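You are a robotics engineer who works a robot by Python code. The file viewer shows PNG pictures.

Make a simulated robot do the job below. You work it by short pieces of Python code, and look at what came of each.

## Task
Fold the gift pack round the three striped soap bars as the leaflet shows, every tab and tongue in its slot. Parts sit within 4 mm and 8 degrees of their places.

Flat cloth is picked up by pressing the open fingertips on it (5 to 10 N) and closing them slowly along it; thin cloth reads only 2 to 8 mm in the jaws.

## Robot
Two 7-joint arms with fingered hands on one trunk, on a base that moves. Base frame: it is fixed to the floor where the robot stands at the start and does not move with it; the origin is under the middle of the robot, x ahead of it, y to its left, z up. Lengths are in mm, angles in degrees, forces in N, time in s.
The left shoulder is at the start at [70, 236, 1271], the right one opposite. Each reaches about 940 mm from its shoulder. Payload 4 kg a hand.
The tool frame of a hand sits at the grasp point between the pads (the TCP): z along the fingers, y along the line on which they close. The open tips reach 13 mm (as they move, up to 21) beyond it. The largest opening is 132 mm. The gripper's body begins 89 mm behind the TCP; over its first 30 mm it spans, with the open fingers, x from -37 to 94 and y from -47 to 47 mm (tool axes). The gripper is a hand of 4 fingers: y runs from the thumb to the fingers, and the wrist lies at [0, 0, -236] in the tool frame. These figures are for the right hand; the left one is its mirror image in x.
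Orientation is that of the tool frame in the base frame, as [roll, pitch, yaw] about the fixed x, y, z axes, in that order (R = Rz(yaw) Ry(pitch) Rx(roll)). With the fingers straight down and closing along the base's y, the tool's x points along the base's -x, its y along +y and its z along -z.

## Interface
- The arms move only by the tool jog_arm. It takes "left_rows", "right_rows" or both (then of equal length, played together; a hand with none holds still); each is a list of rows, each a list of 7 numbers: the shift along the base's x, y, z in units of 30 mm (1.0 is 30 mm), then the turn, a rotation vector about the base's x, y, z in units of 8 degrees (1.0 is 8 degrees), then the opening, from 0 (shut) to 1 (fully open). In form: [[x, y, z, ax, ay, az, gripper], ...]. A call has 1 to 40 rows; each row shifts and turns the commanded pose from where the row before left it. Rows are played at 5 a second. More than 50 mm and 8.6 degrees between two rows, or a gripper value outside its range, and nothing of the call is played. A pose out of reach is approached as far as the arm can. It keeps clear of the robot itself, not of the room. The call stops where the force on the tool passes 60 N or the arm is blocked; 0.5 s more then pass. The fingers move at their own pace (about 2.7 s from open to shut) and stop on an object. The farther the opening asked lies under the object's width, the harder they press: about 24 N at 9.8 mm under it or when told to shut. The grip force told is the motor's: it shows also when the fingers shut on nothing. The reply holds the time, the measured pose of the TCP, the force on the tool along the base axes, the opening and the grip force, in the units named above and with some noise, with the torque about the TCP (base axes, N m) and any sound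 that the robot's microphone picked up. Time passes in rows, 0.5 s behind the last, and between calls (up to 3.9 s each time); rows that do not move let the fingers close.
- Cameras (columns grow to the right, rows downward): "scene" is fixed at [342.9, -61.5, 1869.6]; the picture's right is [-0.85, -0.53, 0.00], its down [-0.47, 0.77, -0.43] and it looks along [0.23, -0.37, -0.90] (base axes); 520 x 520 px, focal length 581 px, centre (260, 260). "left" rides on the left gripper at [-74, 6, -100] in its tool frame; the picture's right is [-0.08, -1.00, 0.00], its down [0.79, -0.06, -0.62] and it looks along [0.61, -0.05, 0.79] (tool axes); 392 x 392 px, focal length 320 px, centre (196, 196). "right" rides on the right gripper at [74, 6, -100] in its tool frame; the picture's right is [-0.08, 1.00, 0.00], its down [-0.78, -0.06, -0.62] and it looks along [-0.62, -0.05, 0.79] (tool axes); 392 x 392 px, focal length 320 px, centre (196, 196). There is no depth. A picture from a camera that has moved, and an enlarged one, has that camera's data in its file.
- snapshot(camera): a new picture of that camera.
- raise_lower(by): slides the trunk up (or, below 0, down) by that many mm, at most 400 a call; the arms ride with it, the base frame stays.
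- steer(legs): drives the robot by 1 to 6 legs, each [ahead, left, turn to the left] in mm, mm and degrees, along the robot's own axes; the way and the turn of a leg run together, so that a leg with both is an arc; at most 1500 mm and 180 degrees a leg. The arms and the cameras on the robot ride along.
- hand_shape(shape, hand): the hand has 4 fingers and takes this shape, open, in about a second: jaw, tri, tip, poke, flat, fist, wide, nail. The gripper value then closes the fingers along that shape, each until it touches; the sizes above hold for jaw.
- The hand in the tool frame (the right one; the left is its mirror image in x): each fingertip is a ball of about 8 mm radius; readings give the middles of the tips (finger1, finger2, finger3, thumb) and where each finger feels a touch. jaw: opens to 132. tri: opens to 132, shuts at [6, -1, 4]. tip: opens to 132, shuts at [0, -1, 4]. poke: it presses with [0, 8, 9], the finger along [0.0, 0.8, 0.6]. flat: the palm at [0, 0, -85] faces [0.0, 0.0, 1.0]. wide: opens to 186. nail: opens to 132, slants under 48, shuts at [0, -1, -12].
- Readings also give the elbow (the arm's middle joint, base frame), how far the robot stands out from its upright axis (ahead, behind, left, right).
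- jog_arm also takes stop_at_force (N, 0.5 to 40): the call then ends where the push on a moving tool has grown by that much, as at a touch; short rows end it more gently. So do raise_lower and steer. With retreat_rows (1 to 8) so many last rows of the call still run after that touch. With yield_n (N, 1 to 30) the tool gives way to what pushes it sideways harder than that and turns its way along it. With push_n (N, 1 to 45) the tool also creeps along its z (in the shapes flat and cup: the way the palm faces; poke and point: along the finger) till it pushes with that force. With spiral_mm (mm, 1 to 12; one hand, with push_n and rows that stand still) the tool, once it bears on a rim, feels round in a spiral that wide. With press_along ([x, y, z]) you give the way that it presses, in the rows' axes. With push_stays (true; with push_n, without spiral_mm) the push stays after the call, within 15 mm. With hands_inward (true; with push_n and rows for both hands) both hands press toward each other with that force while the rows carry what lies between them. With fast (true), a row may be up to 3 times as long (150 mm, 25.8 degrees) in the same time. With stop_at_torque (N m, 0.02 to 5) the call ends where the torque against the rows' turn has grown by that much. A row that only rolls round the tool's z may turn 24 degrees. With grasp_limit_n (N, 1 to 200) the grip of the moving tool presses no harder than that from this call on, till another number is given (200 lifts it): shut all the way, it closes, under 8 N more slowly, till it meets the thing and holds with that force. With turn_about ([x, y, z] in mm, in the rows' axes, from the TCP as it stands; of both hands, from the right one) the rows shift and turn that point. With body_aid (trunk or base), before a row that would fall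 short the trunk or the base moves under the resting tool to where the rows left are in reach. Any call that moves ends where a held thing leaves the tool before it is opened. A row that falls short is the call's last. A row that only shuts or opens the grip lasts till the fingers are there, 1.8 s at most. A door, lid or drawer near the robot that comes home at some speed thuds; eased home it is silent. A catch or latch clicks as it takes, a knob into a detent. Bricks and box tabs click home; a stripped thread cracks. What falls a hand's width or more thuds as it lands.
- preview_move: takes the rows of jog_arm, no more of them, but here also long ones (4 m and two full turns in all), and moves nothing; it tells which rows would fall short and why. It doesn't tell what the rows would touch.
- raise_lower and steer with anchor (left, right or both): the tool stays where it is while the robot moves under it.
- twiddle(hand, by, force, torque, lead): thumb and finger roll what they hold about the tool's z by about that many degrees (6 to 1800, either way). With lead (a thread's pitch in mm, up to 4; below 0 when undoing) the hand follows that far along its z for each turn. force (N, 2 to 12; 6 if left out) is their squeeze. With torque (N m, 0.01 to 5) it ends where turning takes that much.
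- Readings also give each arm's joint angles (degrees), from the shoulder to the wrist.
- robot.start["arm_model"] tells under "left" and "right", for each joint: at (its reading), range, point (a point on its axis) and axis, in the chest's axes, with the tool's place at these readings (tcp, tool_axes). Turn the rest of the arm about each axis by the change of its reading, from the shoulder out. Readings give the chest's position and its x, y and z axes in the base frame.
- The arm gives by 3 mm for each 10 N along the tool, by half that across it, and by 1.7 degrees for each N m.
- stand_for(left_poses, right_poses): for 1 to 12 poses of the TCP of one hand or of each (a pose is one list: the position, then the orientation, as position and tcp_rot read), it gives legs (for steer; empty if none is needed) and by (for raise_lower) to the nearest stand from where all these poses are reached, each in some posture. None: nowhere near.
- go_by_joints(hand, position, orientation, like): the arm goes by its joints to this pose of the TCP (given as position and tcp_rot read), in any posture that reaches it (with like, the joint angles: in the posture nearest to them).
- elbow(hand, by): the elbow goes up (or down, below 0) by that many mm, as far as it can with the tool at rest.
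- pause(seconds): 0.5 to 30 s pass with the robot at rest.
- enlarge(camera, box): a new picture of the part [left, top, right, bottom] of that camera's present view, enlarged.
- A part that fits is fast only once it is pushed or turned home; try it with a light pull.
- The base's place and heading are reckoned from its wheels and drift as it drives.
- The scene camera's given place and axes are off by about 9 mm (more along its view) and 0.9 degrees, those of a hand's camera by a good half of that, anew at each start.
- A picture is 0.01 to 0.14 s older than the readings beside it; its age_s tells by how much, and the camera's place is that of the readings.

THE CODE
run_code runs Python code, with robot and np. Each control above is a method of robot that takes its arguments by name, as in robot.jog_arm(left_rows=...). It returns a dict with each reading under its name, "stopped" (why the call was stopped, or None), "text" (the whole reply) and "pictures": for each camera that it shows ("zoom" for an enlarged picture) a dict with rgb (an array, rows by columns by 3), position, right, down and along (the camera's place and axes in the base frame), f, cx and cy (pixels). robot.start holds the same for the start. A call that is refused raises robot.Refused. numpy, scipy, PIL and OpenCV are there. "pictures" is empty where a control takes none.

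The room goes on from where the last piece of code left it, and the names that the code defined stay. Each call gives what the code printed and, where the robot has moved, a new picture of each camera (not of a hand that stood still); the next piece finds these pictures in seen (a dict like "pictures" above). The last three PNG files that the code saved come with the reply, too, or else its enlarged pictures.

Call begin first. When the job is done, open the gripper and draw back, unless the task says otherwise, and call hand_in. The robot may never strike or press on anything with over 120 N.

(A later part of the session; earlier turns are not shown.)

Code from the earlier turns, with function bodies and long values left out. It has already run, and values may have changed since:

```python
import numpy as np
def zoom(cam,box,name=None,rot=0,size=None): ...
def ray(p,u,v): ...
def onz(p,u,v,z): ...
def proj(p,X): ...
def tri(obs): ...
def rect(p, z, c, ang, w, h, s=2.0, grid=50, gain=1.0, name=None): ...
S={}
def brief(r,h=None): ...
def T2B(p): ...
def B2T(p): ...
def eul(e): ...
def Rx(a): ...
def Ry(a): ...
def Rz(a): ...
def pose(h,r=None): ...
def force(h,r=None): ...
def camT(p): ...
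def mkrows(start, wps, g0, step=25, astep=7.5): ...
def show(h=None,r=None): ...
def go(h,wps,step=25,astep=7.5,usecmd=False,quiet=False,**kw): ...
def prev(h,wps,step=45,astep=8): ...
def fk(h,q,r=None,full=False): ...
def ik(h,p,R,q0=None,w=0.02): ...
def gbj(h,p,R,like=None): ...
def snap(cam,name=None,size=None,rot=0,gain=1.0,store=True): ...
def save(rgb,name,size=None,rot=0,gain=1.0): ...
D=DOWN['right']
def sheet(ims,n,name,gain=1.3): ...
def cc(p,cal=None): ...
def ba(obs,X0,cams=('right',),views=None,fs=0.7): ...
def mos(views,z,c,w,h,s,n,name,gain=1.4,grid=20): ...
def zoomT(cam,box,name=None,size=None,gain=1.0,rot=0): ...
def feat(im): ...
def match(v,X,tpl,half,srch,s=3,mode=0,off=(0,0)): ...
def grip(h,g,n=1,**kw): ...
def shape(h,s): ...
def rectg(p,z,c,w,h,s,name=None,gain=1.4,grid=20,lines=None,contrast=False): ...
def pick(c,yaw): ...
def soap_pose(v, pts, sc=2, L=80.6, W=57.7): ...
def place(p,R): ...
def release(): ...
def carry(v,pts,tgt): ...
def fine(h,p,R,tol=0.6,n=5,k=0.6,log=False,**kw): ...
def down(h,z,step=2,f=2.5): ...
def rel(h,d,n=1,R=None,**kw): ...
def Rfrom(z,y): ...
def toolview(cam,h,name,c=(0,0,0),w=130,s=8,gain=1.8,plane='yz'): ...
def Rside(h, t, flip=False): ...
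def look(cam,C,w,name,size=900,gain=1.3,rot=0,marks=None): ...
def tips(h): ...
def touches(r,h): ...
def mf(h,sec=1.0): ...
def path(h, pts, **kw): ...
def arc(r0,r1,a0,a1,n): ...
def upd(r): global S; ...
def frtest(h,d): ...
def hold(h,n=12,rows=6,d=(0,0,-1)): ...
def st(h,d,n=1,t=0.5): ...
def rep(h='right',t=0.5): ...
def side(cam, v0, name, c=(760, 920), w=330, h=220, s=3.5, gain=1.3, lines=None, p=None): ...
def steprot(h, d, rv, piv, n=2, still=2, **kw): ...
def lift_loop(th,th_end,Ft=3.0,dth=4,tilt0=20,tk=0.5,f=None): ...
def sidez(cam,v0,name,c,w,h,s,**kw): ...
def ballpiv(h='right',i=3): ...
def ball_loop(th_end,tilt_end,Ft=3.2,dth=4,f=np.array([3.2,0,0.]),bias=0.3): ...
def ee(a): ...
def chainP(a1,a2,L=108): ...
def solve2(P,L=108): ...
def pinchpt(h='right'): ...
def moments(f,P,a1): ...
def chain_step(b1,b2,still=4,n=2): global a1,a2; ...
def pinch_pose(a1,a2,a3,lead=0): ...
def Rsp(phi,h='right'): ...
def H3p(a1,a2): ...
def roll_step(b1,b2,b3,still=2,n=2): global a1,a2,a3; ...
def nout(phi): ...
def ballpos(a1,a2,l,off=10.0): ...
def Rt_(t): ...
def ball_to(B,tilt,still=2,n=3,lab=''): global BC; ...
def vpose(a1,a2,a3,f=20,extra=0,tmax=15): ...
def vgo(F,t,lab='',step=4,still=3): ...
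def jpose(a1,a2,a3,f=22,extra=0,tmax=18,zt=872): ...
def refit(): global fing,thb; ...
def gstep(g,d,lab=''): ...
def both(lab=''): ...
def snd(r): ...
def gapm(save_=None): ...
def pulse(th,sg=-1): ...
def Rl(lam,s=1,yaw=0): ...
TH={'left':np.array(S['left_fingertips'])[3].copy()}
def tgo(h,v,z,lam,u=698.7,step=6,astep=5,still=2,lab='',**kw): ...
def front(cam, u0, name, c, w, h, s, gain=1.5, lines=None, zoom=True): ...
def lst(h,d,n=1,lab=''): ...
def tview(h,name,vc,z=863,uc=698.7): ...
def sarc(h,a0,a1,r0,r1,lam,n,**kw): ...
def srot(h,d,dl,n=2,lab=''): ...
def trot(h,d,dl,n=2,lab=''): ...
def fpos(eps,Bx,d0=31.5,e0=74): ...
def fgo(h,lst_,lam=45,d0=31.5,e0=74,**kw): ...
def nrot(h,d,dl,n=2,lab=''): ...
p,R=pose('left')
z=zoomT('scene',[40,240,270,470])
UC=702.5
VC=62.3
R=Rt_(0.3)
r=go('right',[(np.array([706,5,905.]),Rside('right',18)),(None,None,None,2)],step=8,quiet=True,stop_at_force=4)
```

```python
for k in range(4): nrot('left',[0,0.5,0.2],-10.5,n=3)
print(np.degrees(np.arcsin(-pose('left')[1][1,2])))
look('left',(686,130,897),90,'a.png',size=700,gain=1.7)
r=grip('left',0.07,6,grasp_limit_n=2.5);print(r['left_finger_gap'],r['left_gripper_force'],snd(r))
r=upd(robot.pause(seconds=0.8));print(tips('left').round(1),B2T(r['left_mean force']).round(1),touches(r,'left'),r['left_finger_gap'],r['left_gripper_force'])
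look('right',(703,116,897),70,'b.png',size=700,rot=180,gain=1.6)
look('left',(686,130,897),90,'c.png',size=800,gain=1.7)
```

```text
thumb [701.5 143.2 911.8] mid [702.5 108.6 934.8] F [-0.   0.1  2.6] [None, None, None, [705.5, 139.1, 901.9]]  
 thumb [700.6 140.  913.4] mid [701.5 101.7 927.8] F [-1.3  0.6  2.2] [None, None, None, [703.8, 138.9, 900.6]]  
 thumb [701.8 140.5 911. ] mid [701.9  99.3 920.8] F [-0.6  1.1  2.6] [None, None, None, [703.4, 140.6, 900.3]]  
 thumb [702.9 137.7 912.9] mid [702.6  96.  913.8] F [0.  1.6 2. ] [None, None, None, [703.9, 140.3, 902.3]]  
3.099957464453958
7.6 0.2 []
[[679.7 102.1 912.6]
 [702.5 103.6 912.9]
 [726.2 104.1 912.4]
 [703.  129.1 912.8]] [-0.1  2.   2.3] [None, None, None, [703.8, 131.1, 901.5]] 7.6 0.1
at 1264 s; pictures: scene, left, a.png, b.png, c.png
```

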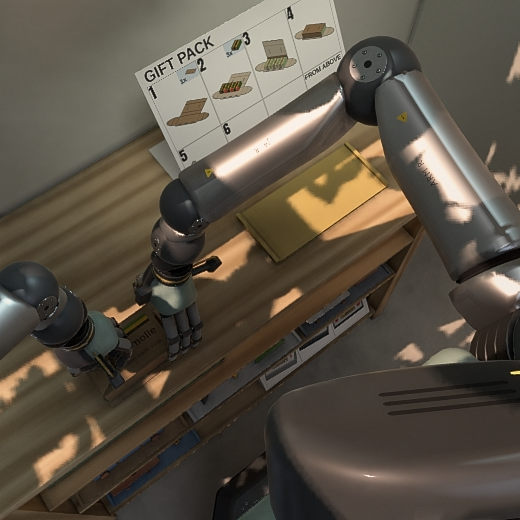

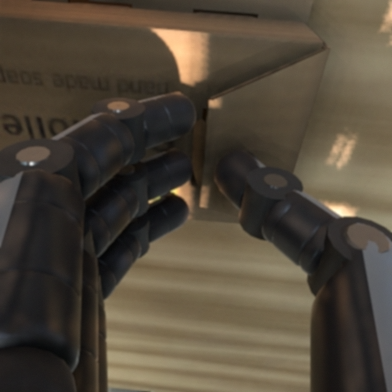

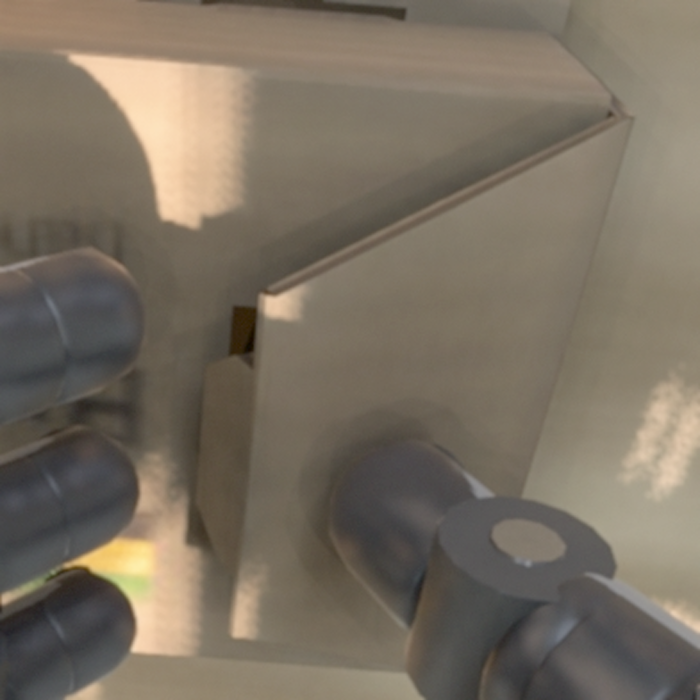

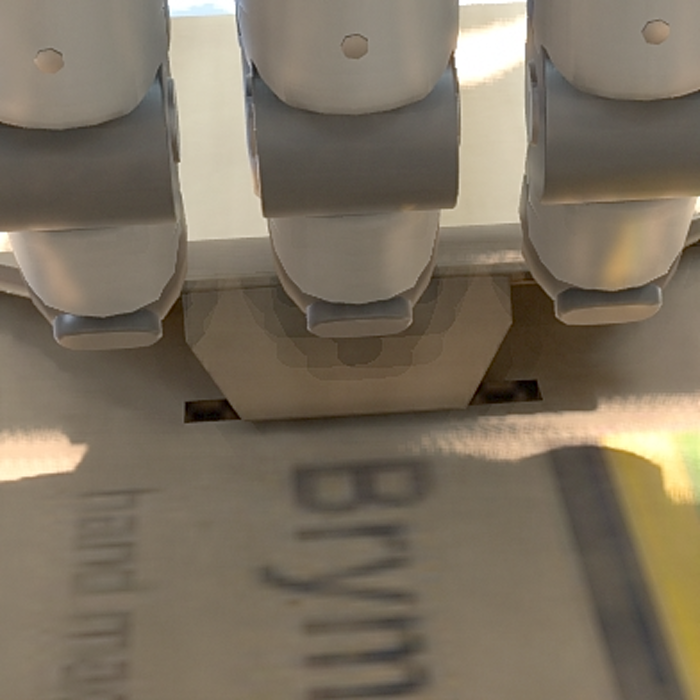

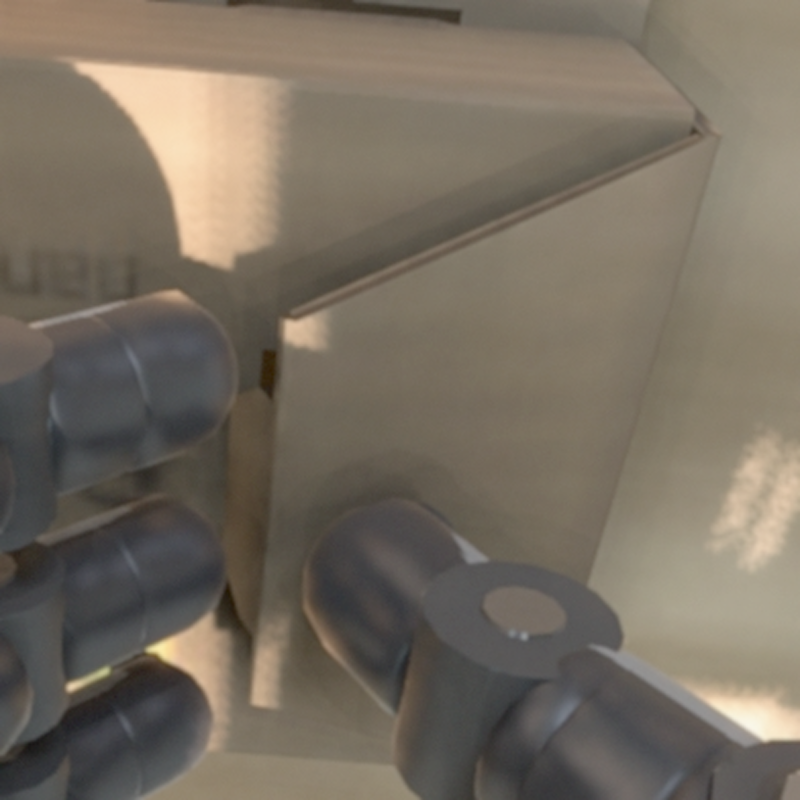

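```python
nrot('left',[0,6.5,-0.3],-2,n=3)
look('left',(686,130,897),90,'a.png',size=700,gain=1.7)
lst('left',[0,3.5,-0.5],3)
look('right',(703,116,897),70,'b.png',size=700,rot=180,gain=1.6)
look('left',(686,130,897),90,'c.png',size=800,gain=1.7)
```

```text
thumb [702.4 134.  912.1] mid [702.4 108.6 910.3] F [-0.5 -0.3  2.4] [None, None, None, [703.8, 135.5, 900.8]]  
 thumb [701.7 140.1 912.9] mid [702.2 111.8 911.4] F [ 0.2 -0.5  2.6] [None, [702.3, 117.3, 906.7], None, [702.9, 141.2, 901.9]]
at 1266 s; pictures: scene, left, a.png, b.png, c.png
```

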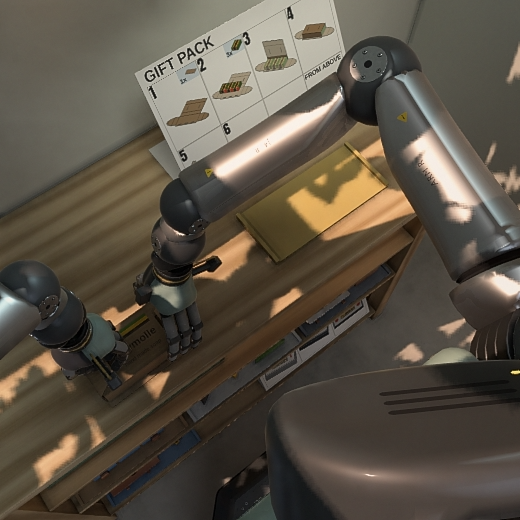

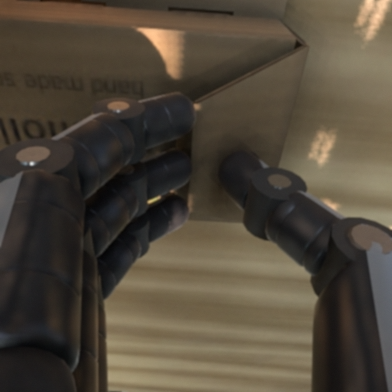

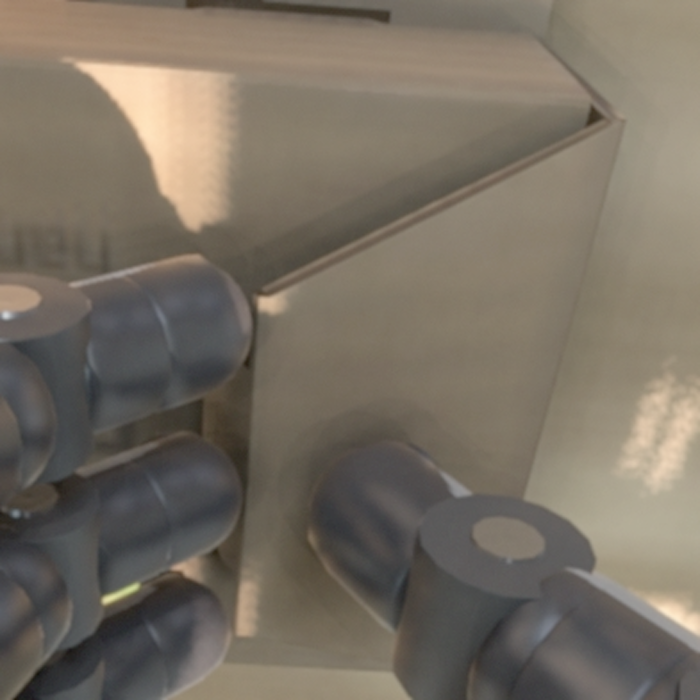

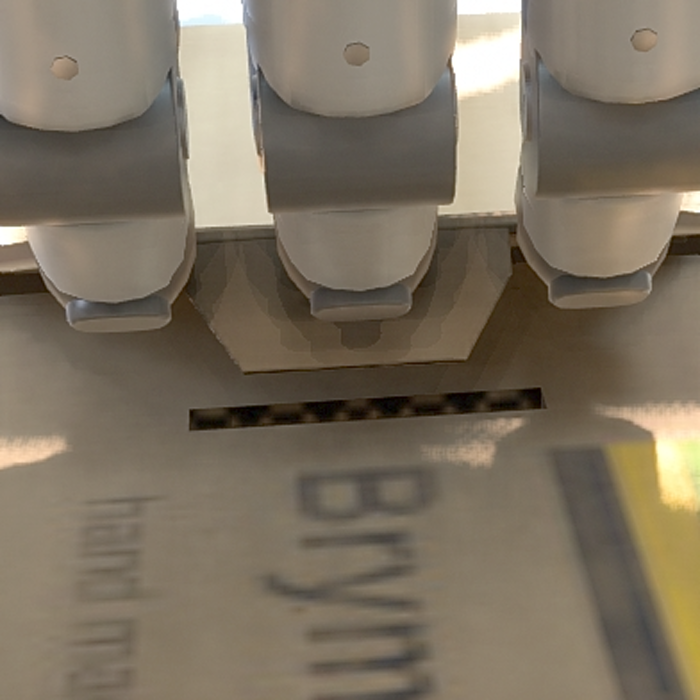

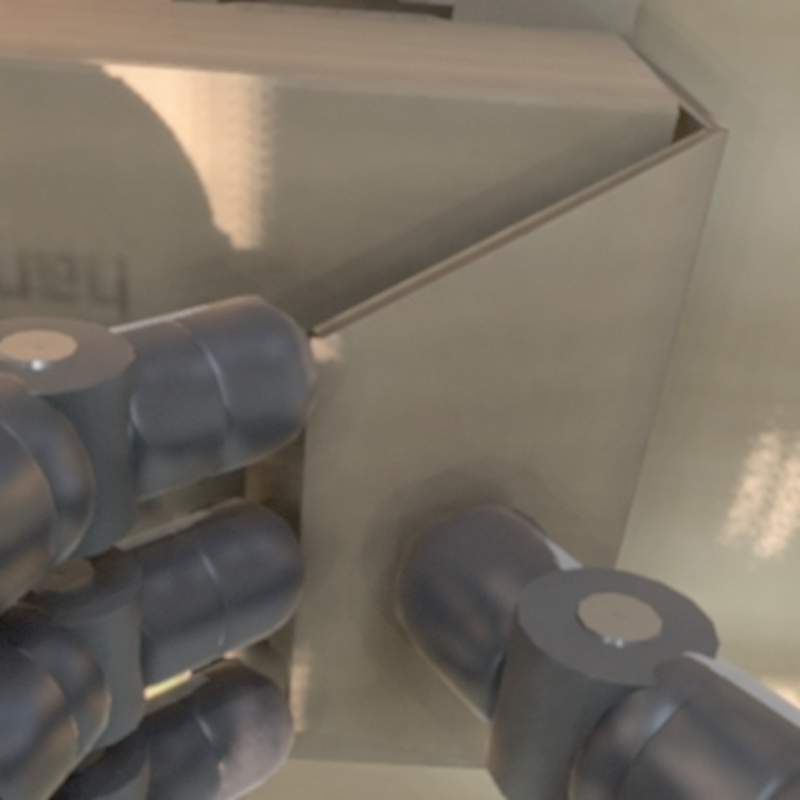

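```python
nrot('left',[0,1.2,-1.6],-2.5,n=2)
look('right',(703,116,897),70,'a.png',size=700,rot=180,gain=1.6)
p=look('left',(692,114,893),45,'b.png',size=800,gain=2.0)
```

```text
thumb [702.4 140.8 910.7] mid [703.  112.4 909.5] F [ 0.8 -0.4  3.5] [None, [703.6, 118.7, 903.0], None, [703.1, 143.0, 899.6]]
at 1268 s; pictures: scene, a.png, b.png
```

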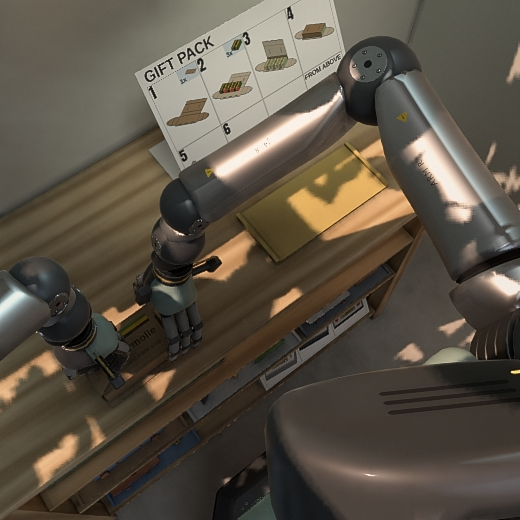

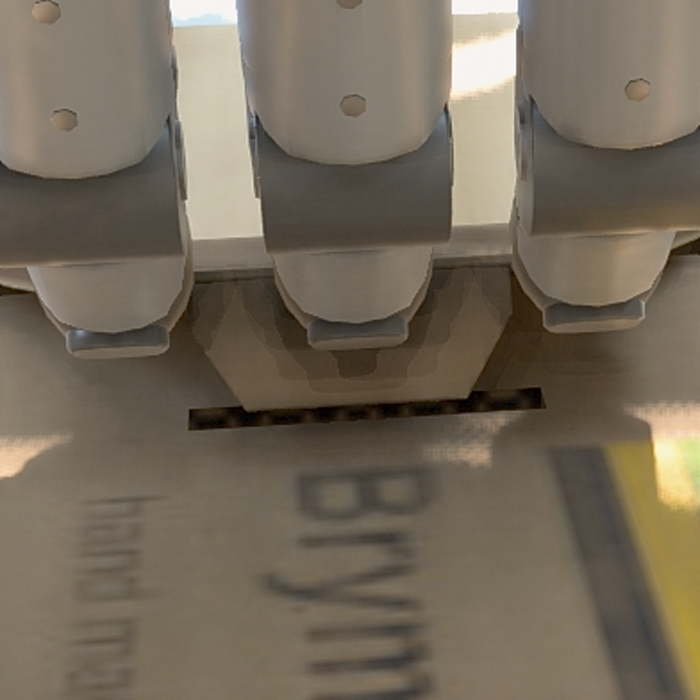

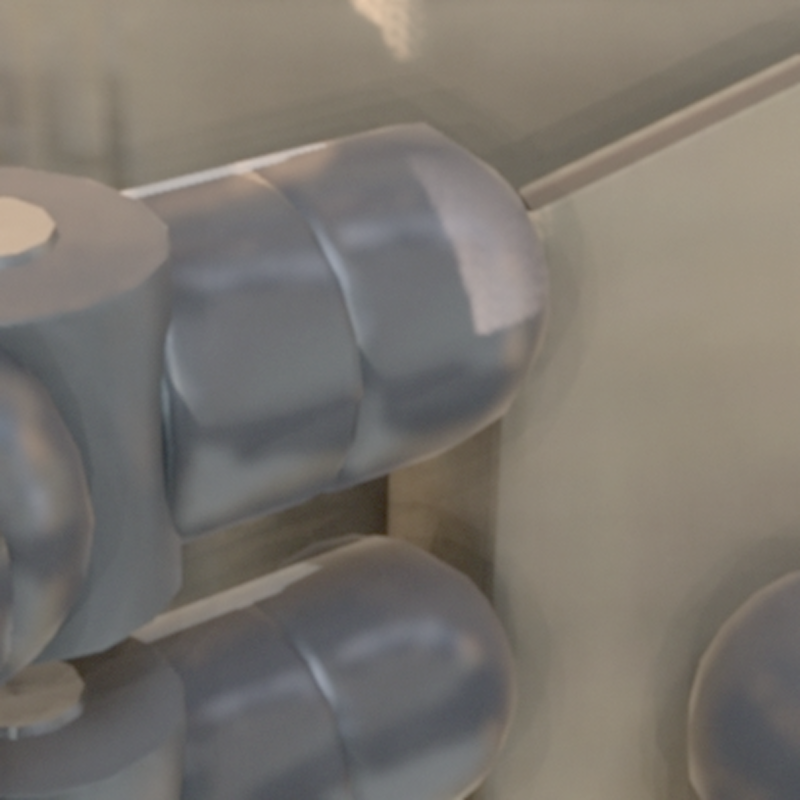

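```python
lst('left',[0,2.2,0],2)
look('right',(703,116,897),70,'a.png',size=700,rot=180,gain=1.6)
p=look('left',(692,114,893),45,'b.png',size=800,gain=2.0)
```

```text
thumb [701.8 140.8 912.5] mid [702.2 112.9 910.5] F [-0.7 -0.6  3.7] [None, [702.4, 119.2, 905.8], None, [702.6, 142.6, 900.7]]
at 1269 s; pictures: scene, a.png, b.png
```

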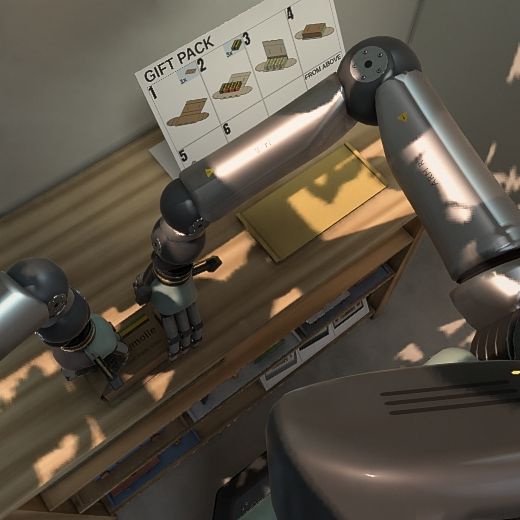

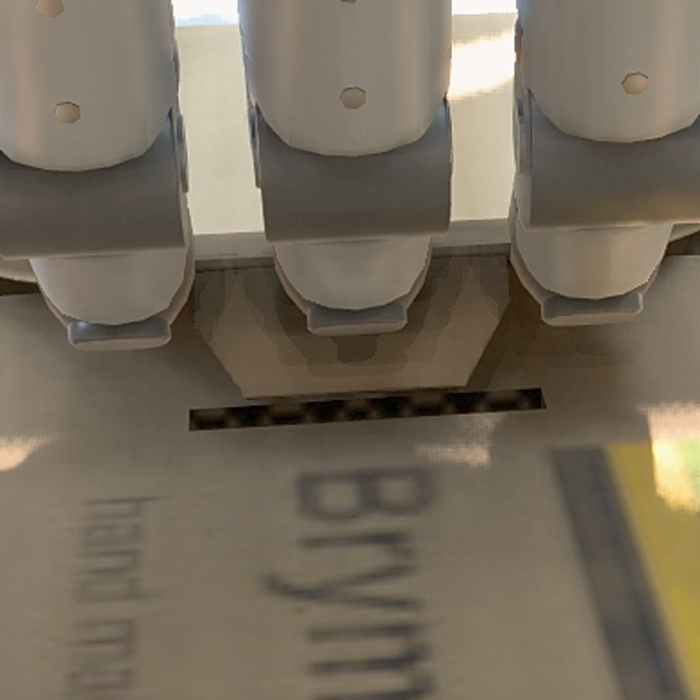

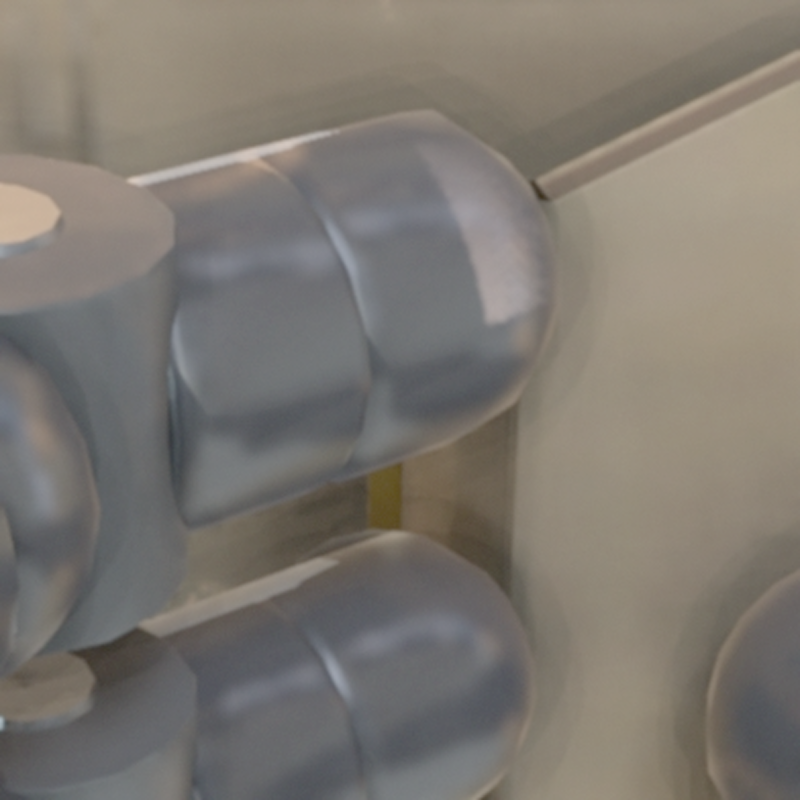

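```python
nrot('left',[0,0,-3.0],-2.5,n=3)
look('right',(703,116,897),70,'a.png',size=600,rot=180,gain=1.6)
lst('left',[0,-3.5,-0.7],3)
look('right',(703,116,897),70,'b.png',size=600,rot=180,gain=1.6)
look('left',(686,130,897),90,'c.png',size=800,gain=1.7)
```

```text
thumb [701.9 140.9 907.4] mid [702.  114.7 904.2] F [ 0.6 -0.5  4. ] [None, [701.7, 119.0, 897.4], None, [703.9, 144.2, 896.0]]  
 thumb [700.6 137.5 906.7] mid [700.4 110.7 902.5] F [ 0.3 -0.2  2.8] [None, None, None, [703.7, 140.8, 894.4]] ['heard: click']
at 1272 s; pictures: scene, left, a.png, b.png, c.png
```

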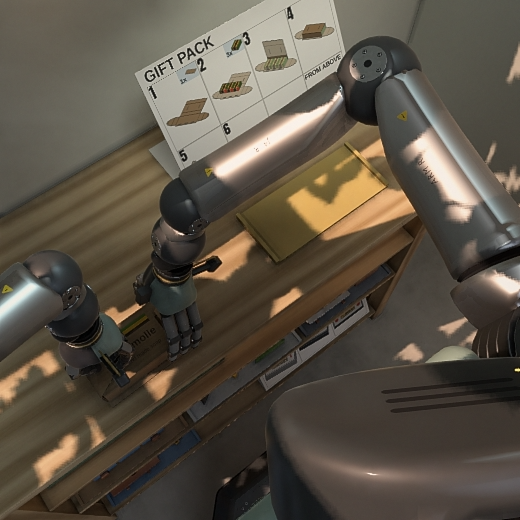

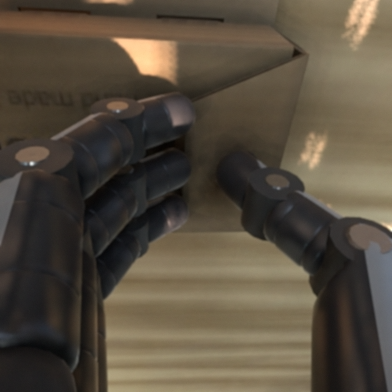

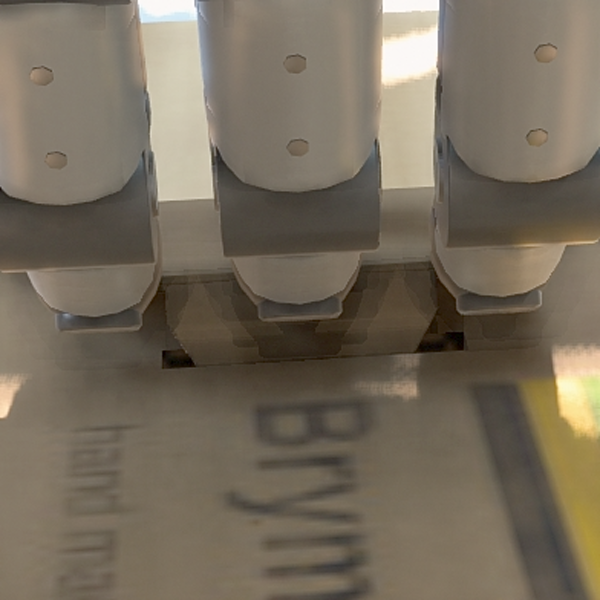

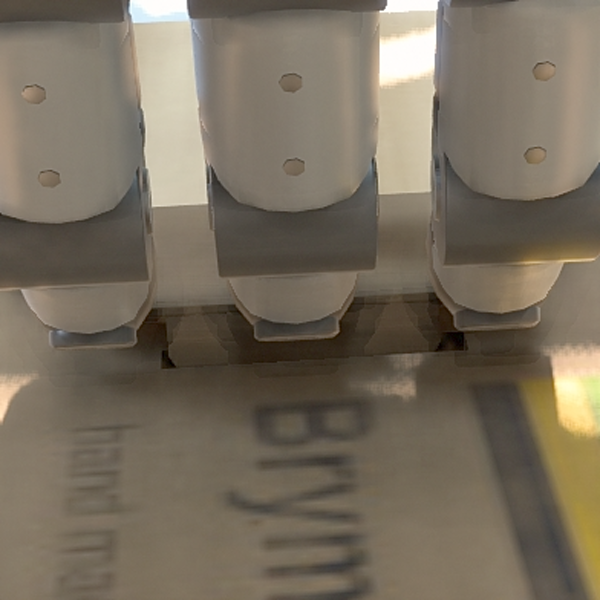

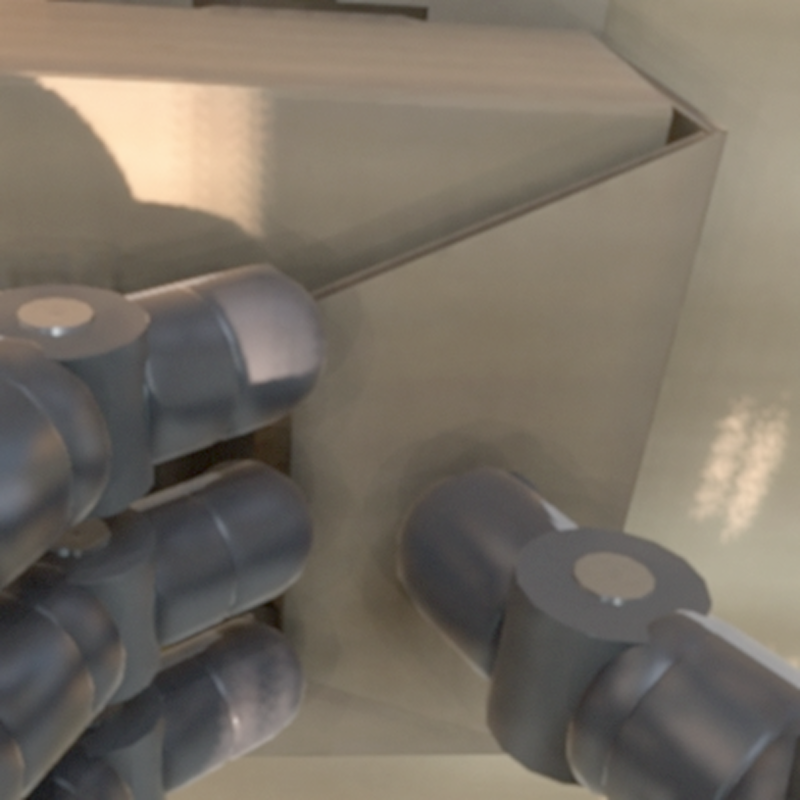

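```python
nrot('left',[0,-1.5,-1.0],8,n=3)
nrot('left',[0,-1.5,-1.0],8,n=3)
lst('left',[0,-1.5,-1.5],2)
look('left',(686,130,897),90,'a.png',size=700,gain=1.7)
lst('left',[0,0,-2.0],2)
upd(robot.pause(seconds=3))
look('right',(703,116,897),70,'b.png',size=600,rot=180,gain=1.6)
look('left',(686,130,897),90,'c.png',size=700,gain=1.7)
```

```text
thumb [700.2 138.9 907.7] mid [700.1 111.8 907.4] F [-0.4 -0.1  3.2] [None, None, None, [699.5, 139.7, 895.2]]  
 thumb [702.  139.6 906.3] mid [702.  112.7 909.6] F [-1.4  2.   7.5] [None, None, None, [701.6, 139.5, 895.3]]  
 thumb [701.5 139.1 906.4] mid [701.4 112.2 909.7] F [-1.6  2.3  7.9] [None, None, None, [702.7, 139.2, 895.0]] 
 thumb [701.5 139.5 905.6] mid [702.4 112.5 908.4] F [-3.5  3.8 13. ] [None, None, None, [702.5, 138.2, 893.8]]
at 1281 s; pictures: scene, left, a.png, b.png, c.png
```

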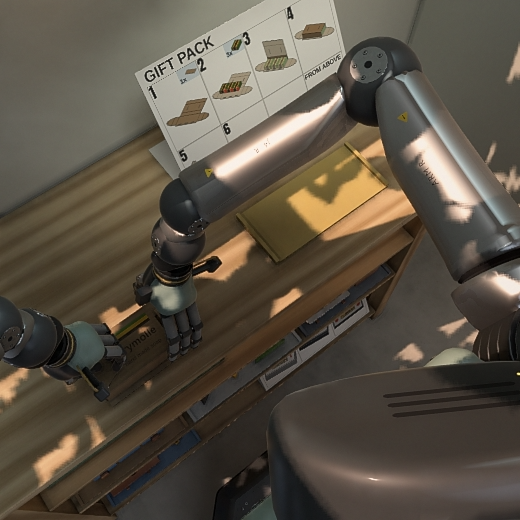

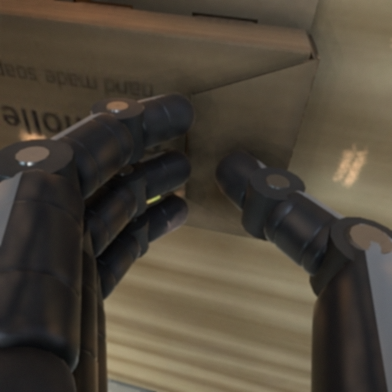

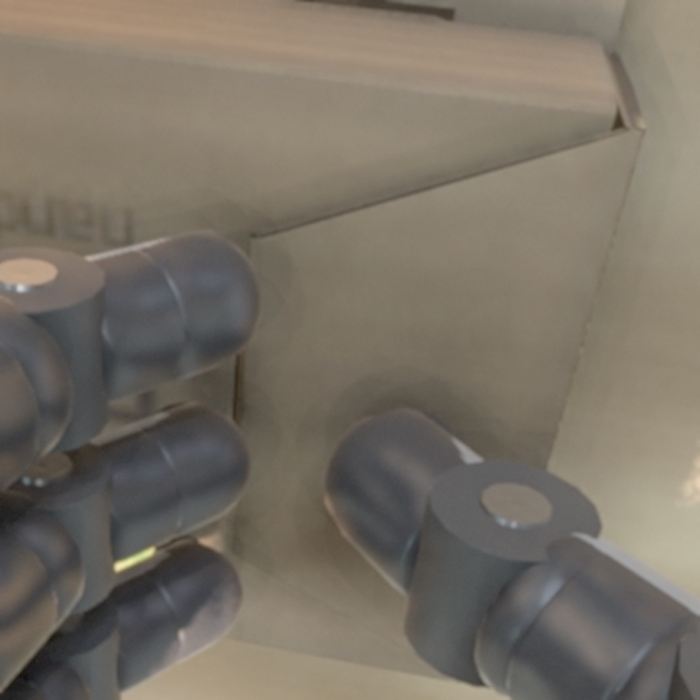

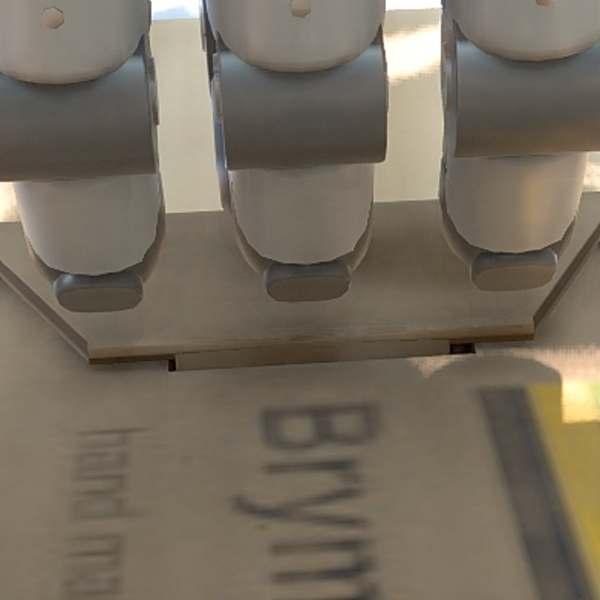

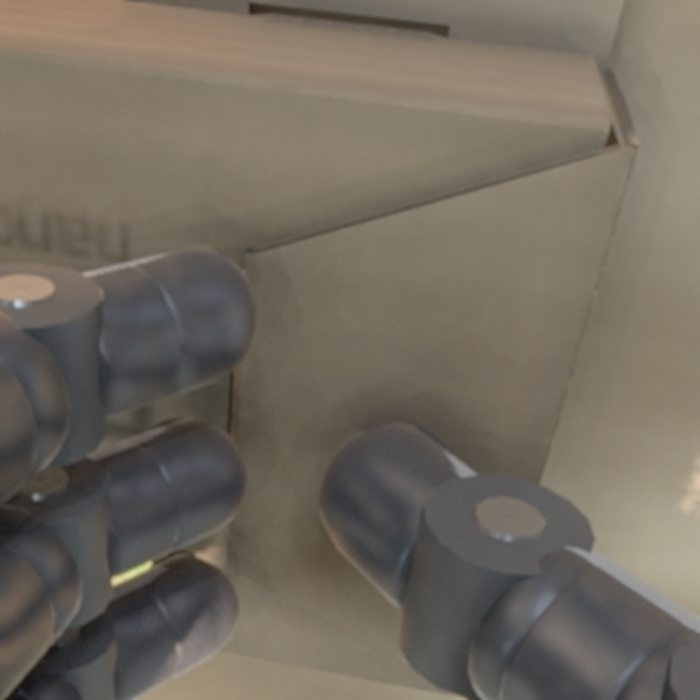

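```python
for i in range(6):
    f=lst('left',[0,0.2,1.8],2)
    if i in (3,5): look('right',(703,116,897),70,'ab'[i//5]+'.png',size=600,rot=180,gain=1.6)
look('left',(686,130,897),90,'c.png',size=800,gain=1.7)
```

```text
thumb [702.1 137.7 905.5] mid [702.3 109.9 910. ] F [-0.2  0.5  7.2] [None, None, None, [701.1, 137.9, 895.3]] 
 thumb [701.6 137.  904.9] mid [701.6 108.2 908.8] F [ 0.5 -0.2  4. ] [None, None, None, [701.0, 135.8, 892.7]] 
 thumb [700.3 139.1 905.2] mid [700.5 110.6 910.1] F [0.  0.4 1.2] [None, None, None, [700.6, 137.6, 894.7]] 
 thumb [701.3 138.8 908.2] mid [701.5 112.3 912.3] F [ 0.6 -0.3  0.2] None 
 thumb [702.3 138.4 909.4] mid [702.4 111.9 913.5] F [0. 0. 0.] None 
 thumb [701.  138.2 910.3] mid [701.2 111.6 914.4] F [0.2 0.  0.3] None
at 1289 s; pictures: scene, left, a.png, b.png, c.png
```

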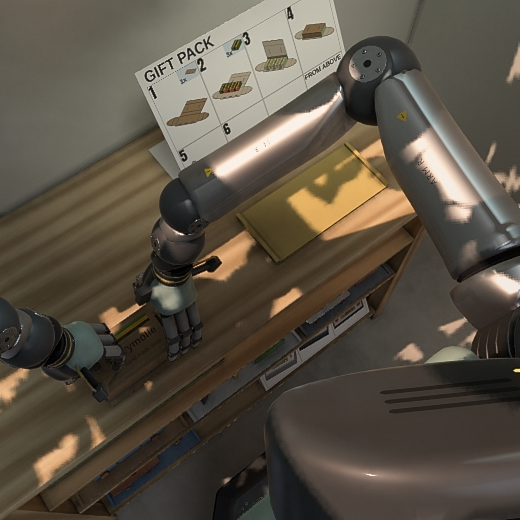

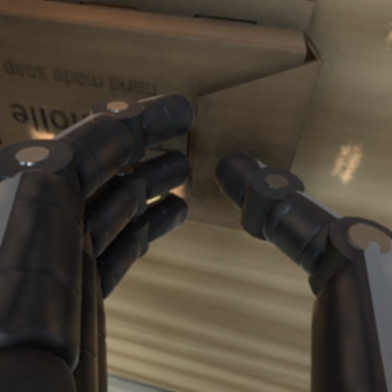

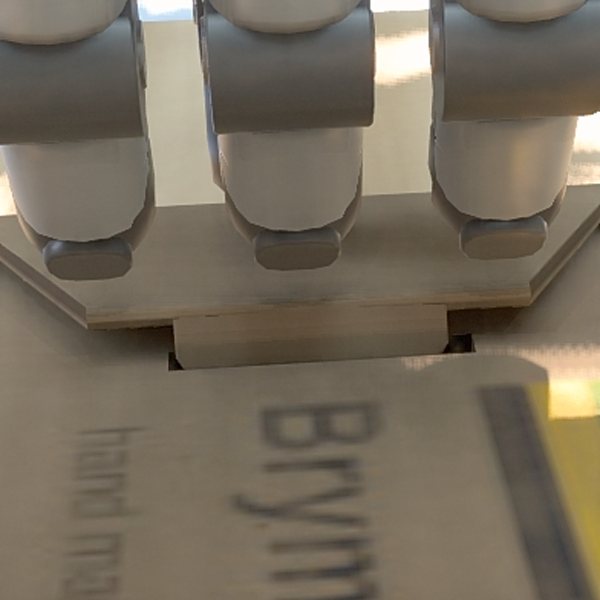

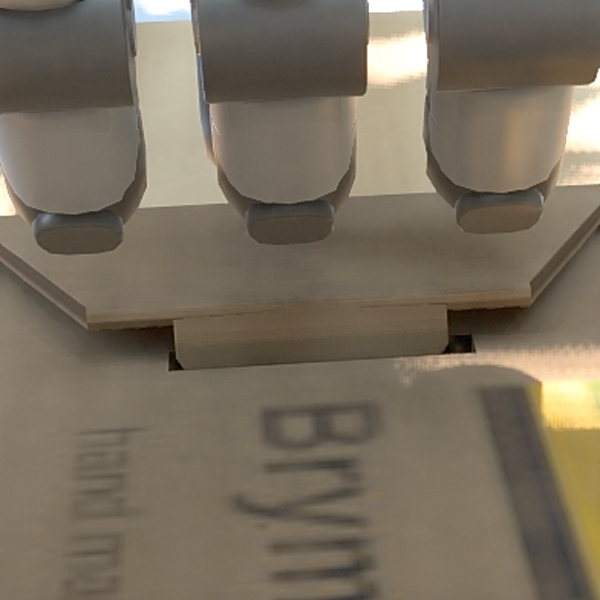

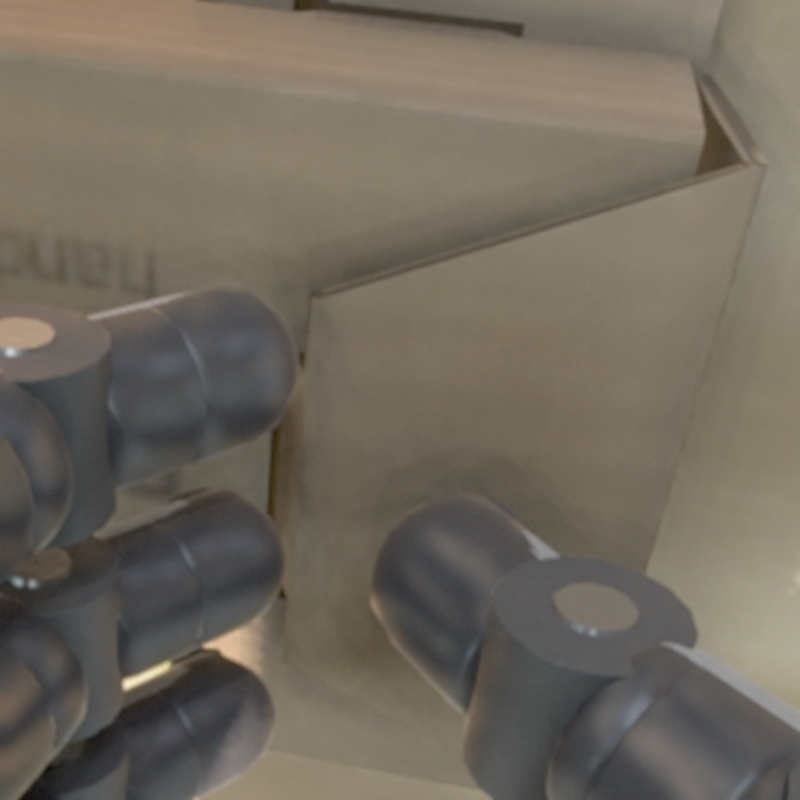

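```python
p,R=pose('left')
r=go('left',[(p+[0,3,25],R),(np.array([690,270,990.]),Rl(30),0.9)],step=15,quiet=True,grasp_limit_n=200);print(r['stopped'],snd(r))
p,R=pose('right')
Rf=Ry(-42)@D
w=[(p+[0,-10,70],R),(np.array([650,-40,985.]),D),(np.array([605,-15,930.]),Ry(-25)@D),(np.array([595,-15,885.]),Rf)]
pv=prev('right',w);print(pv['text'][:300])
pv=prev('right',w+[(np.array([595,130,885.]),Rf)]);print(pv['text'][:300])
```

```text
None []
right hand would fall short: row 4 (row 4: joint 2, 5 at its end (1 is at the shoulder); short by 6.0 mm and 2.0 degrees; another posture of the arm reaches the last pose; with body_aid the robot looks for a place from which the rows are in reach)
right fingertips at the last pose, as now bent (base frame): [[566.0, -151.0, 864.0], [581.0, -156.0, 881.0], [598.0, -162.0, 896.0], [534.0, -284.0, 882.0]]
right hand would fall short: row 4 (row 4: joint 2, 5 at its end (1 is at the shoulder); short by 6.0 mm and 2.0 degrees; another posture of the arm reaches the last pose; with body_aid the robot looks for a place from which the rows are in reach)
right fingertips at the last pose, as now bent (base
right hand would fall short: row 4, 5 (row 4: joint 2, 5 at its end (1 is at the shoulder); short by 6.0 mm and 2.0 degrees; another posture of the arm reaches the last pose; with body_aid the robot looks for a place from which the rows are in reach)
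right fingertips at the last pose, as now bent (base frame): [[616.0, -14.0, 864.0], [631.0, -20.0, 881.0], [647.0, -26.0, 896.0], [584.0, -148.0, 882.0]]
right hand would fall short: row 4, 5 (row 4: joint 2, 5 at its end (1 is at the shoulder); short by 6.0 mm and 2.0 degrees; another posture of the arm reaches the last pose; with body_aid the robot looks for a place from which the rows are in reach)
right fingertips at the last pose, as now bent (b
at 1292 s; pictures: scene, left
```

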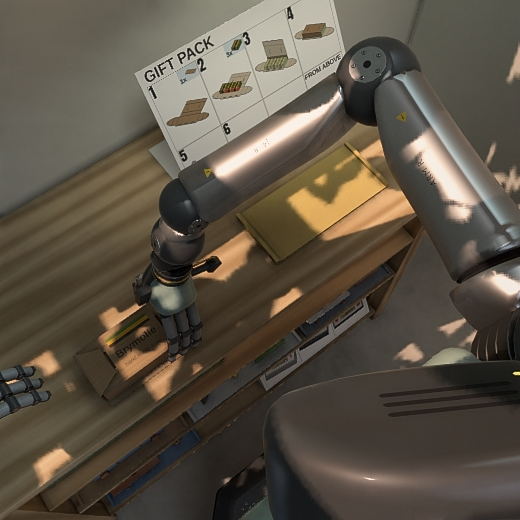

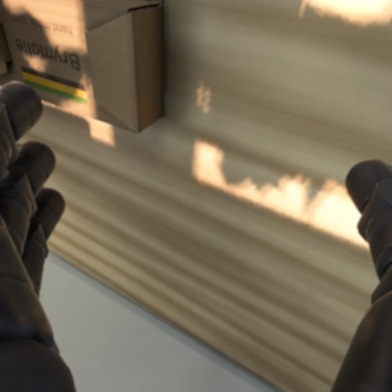

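```python
p,R=pose('right')
Rf=Ry(-32)@D
w=[(p+[0,-10,70],R),(np.array([650,-40,985.]),D),(np.array([605,-15,930.]),Ry(-25)@D),(np.array([602,-15,884.]),Rf)]
pv=prev('right',w+[(np.array([602,135,884.]),Rf)]);print(pv['text'][:100])
if 'every row' in pv['text']:
    r=go('right',w[:3],quiet=True);r=go('right',w[3:]+[(None,None,None,2)],step=10,stop_at_force=4)
    pr=front('right',657.7,'a.png',(-10,877),80,62,13,gain=1.8)
    front('right',677.5,'b.png',(-5,895),70,30,15,gain=1.8);print(pr['position'].round(1))
```

```text
every row is in reach
right fingertips at the last pose, as now bent (base frame): [[621.0, -11.0, 866.0], [639.0, -18.0, 879.0], [657.0, -24.0, 891.0], [592.0, -145.0, 880.0]]
every row is in reach
right fingertips at the last pose, as now bent (base frame): [[621.0, -11.0, 8
t=1300.3 stopped=None
 right: p=[601.8 -16.8 883.5] z=[ 0.53   0.001 -0.848] y=[-0.004  1.    -0.001] F=[-0.1 -0.  -0.4] gap=119.4 gf=0.1 q=[  94  -12 -131  123  -76  -41  139]
   ["right joints allow a turn about the tool's z of: [30.0, -110.0]"]
[474.7 -11.3 932.8]
at 1300 s; pictures: scene, right, a.png, b.png
```

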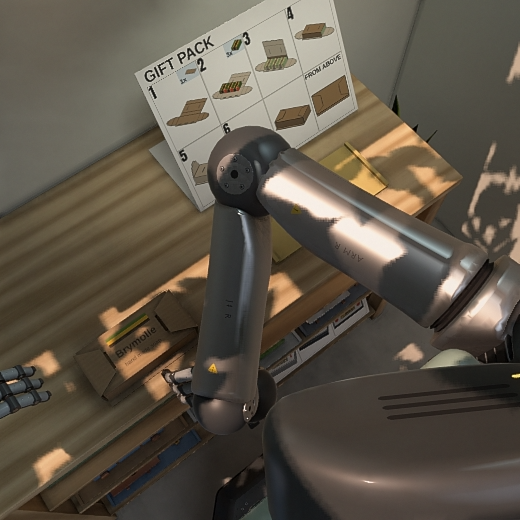

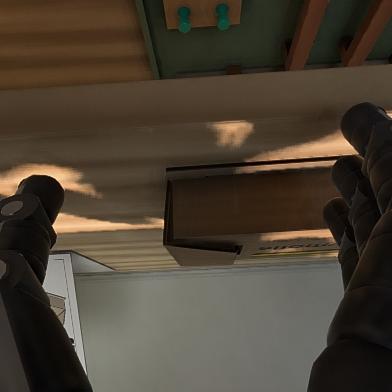

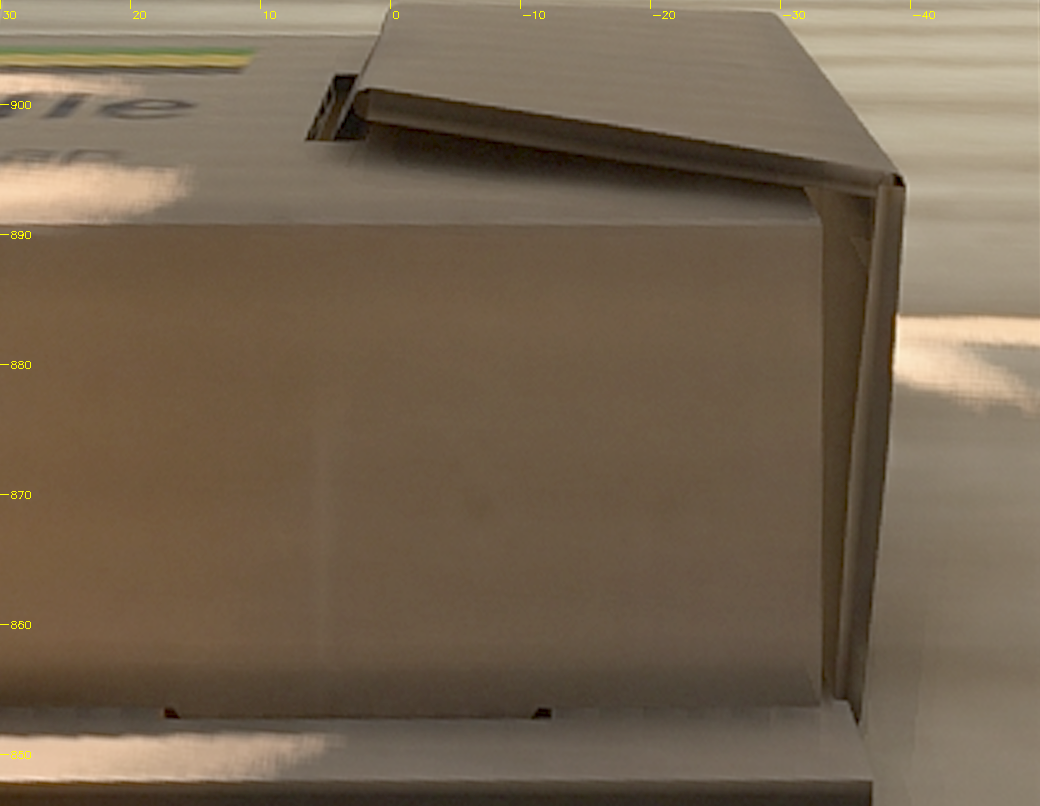

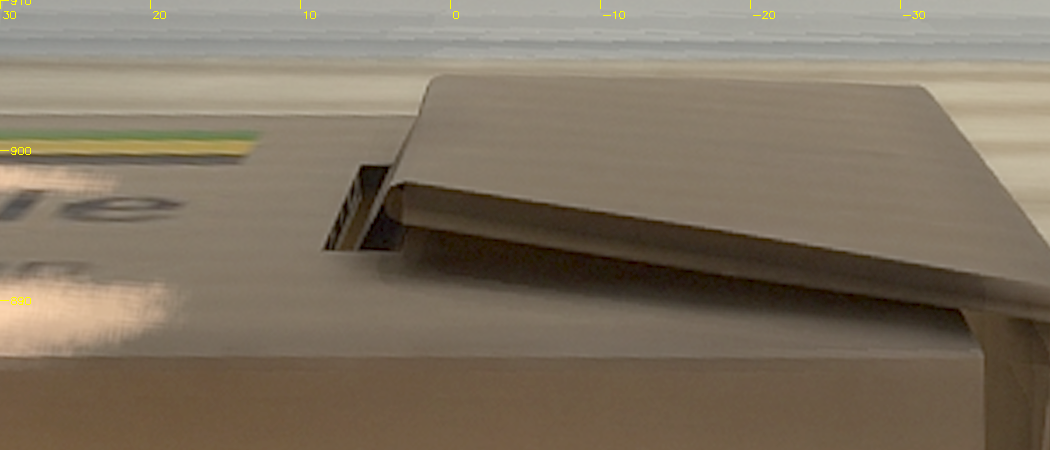

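```python
r=go('right',[(np.array([602,128,884.]),Rf),(None,None,None,2)],step=15,stop_at_force=4,quiet=True);print(r['stopped'],'reach' in r['text'])
pr=front('right',657.7,'a.png',(133,877),80,62,13,gain=1.8)
front('right',677.5,'b.png',(128,895),70,30,15,gain=1.8);print(pr['position'].round(1))
```

```text
None False
[472.7 135.  932.9]
at 1307 s; pictures: scene, right, a.png, b.png
```

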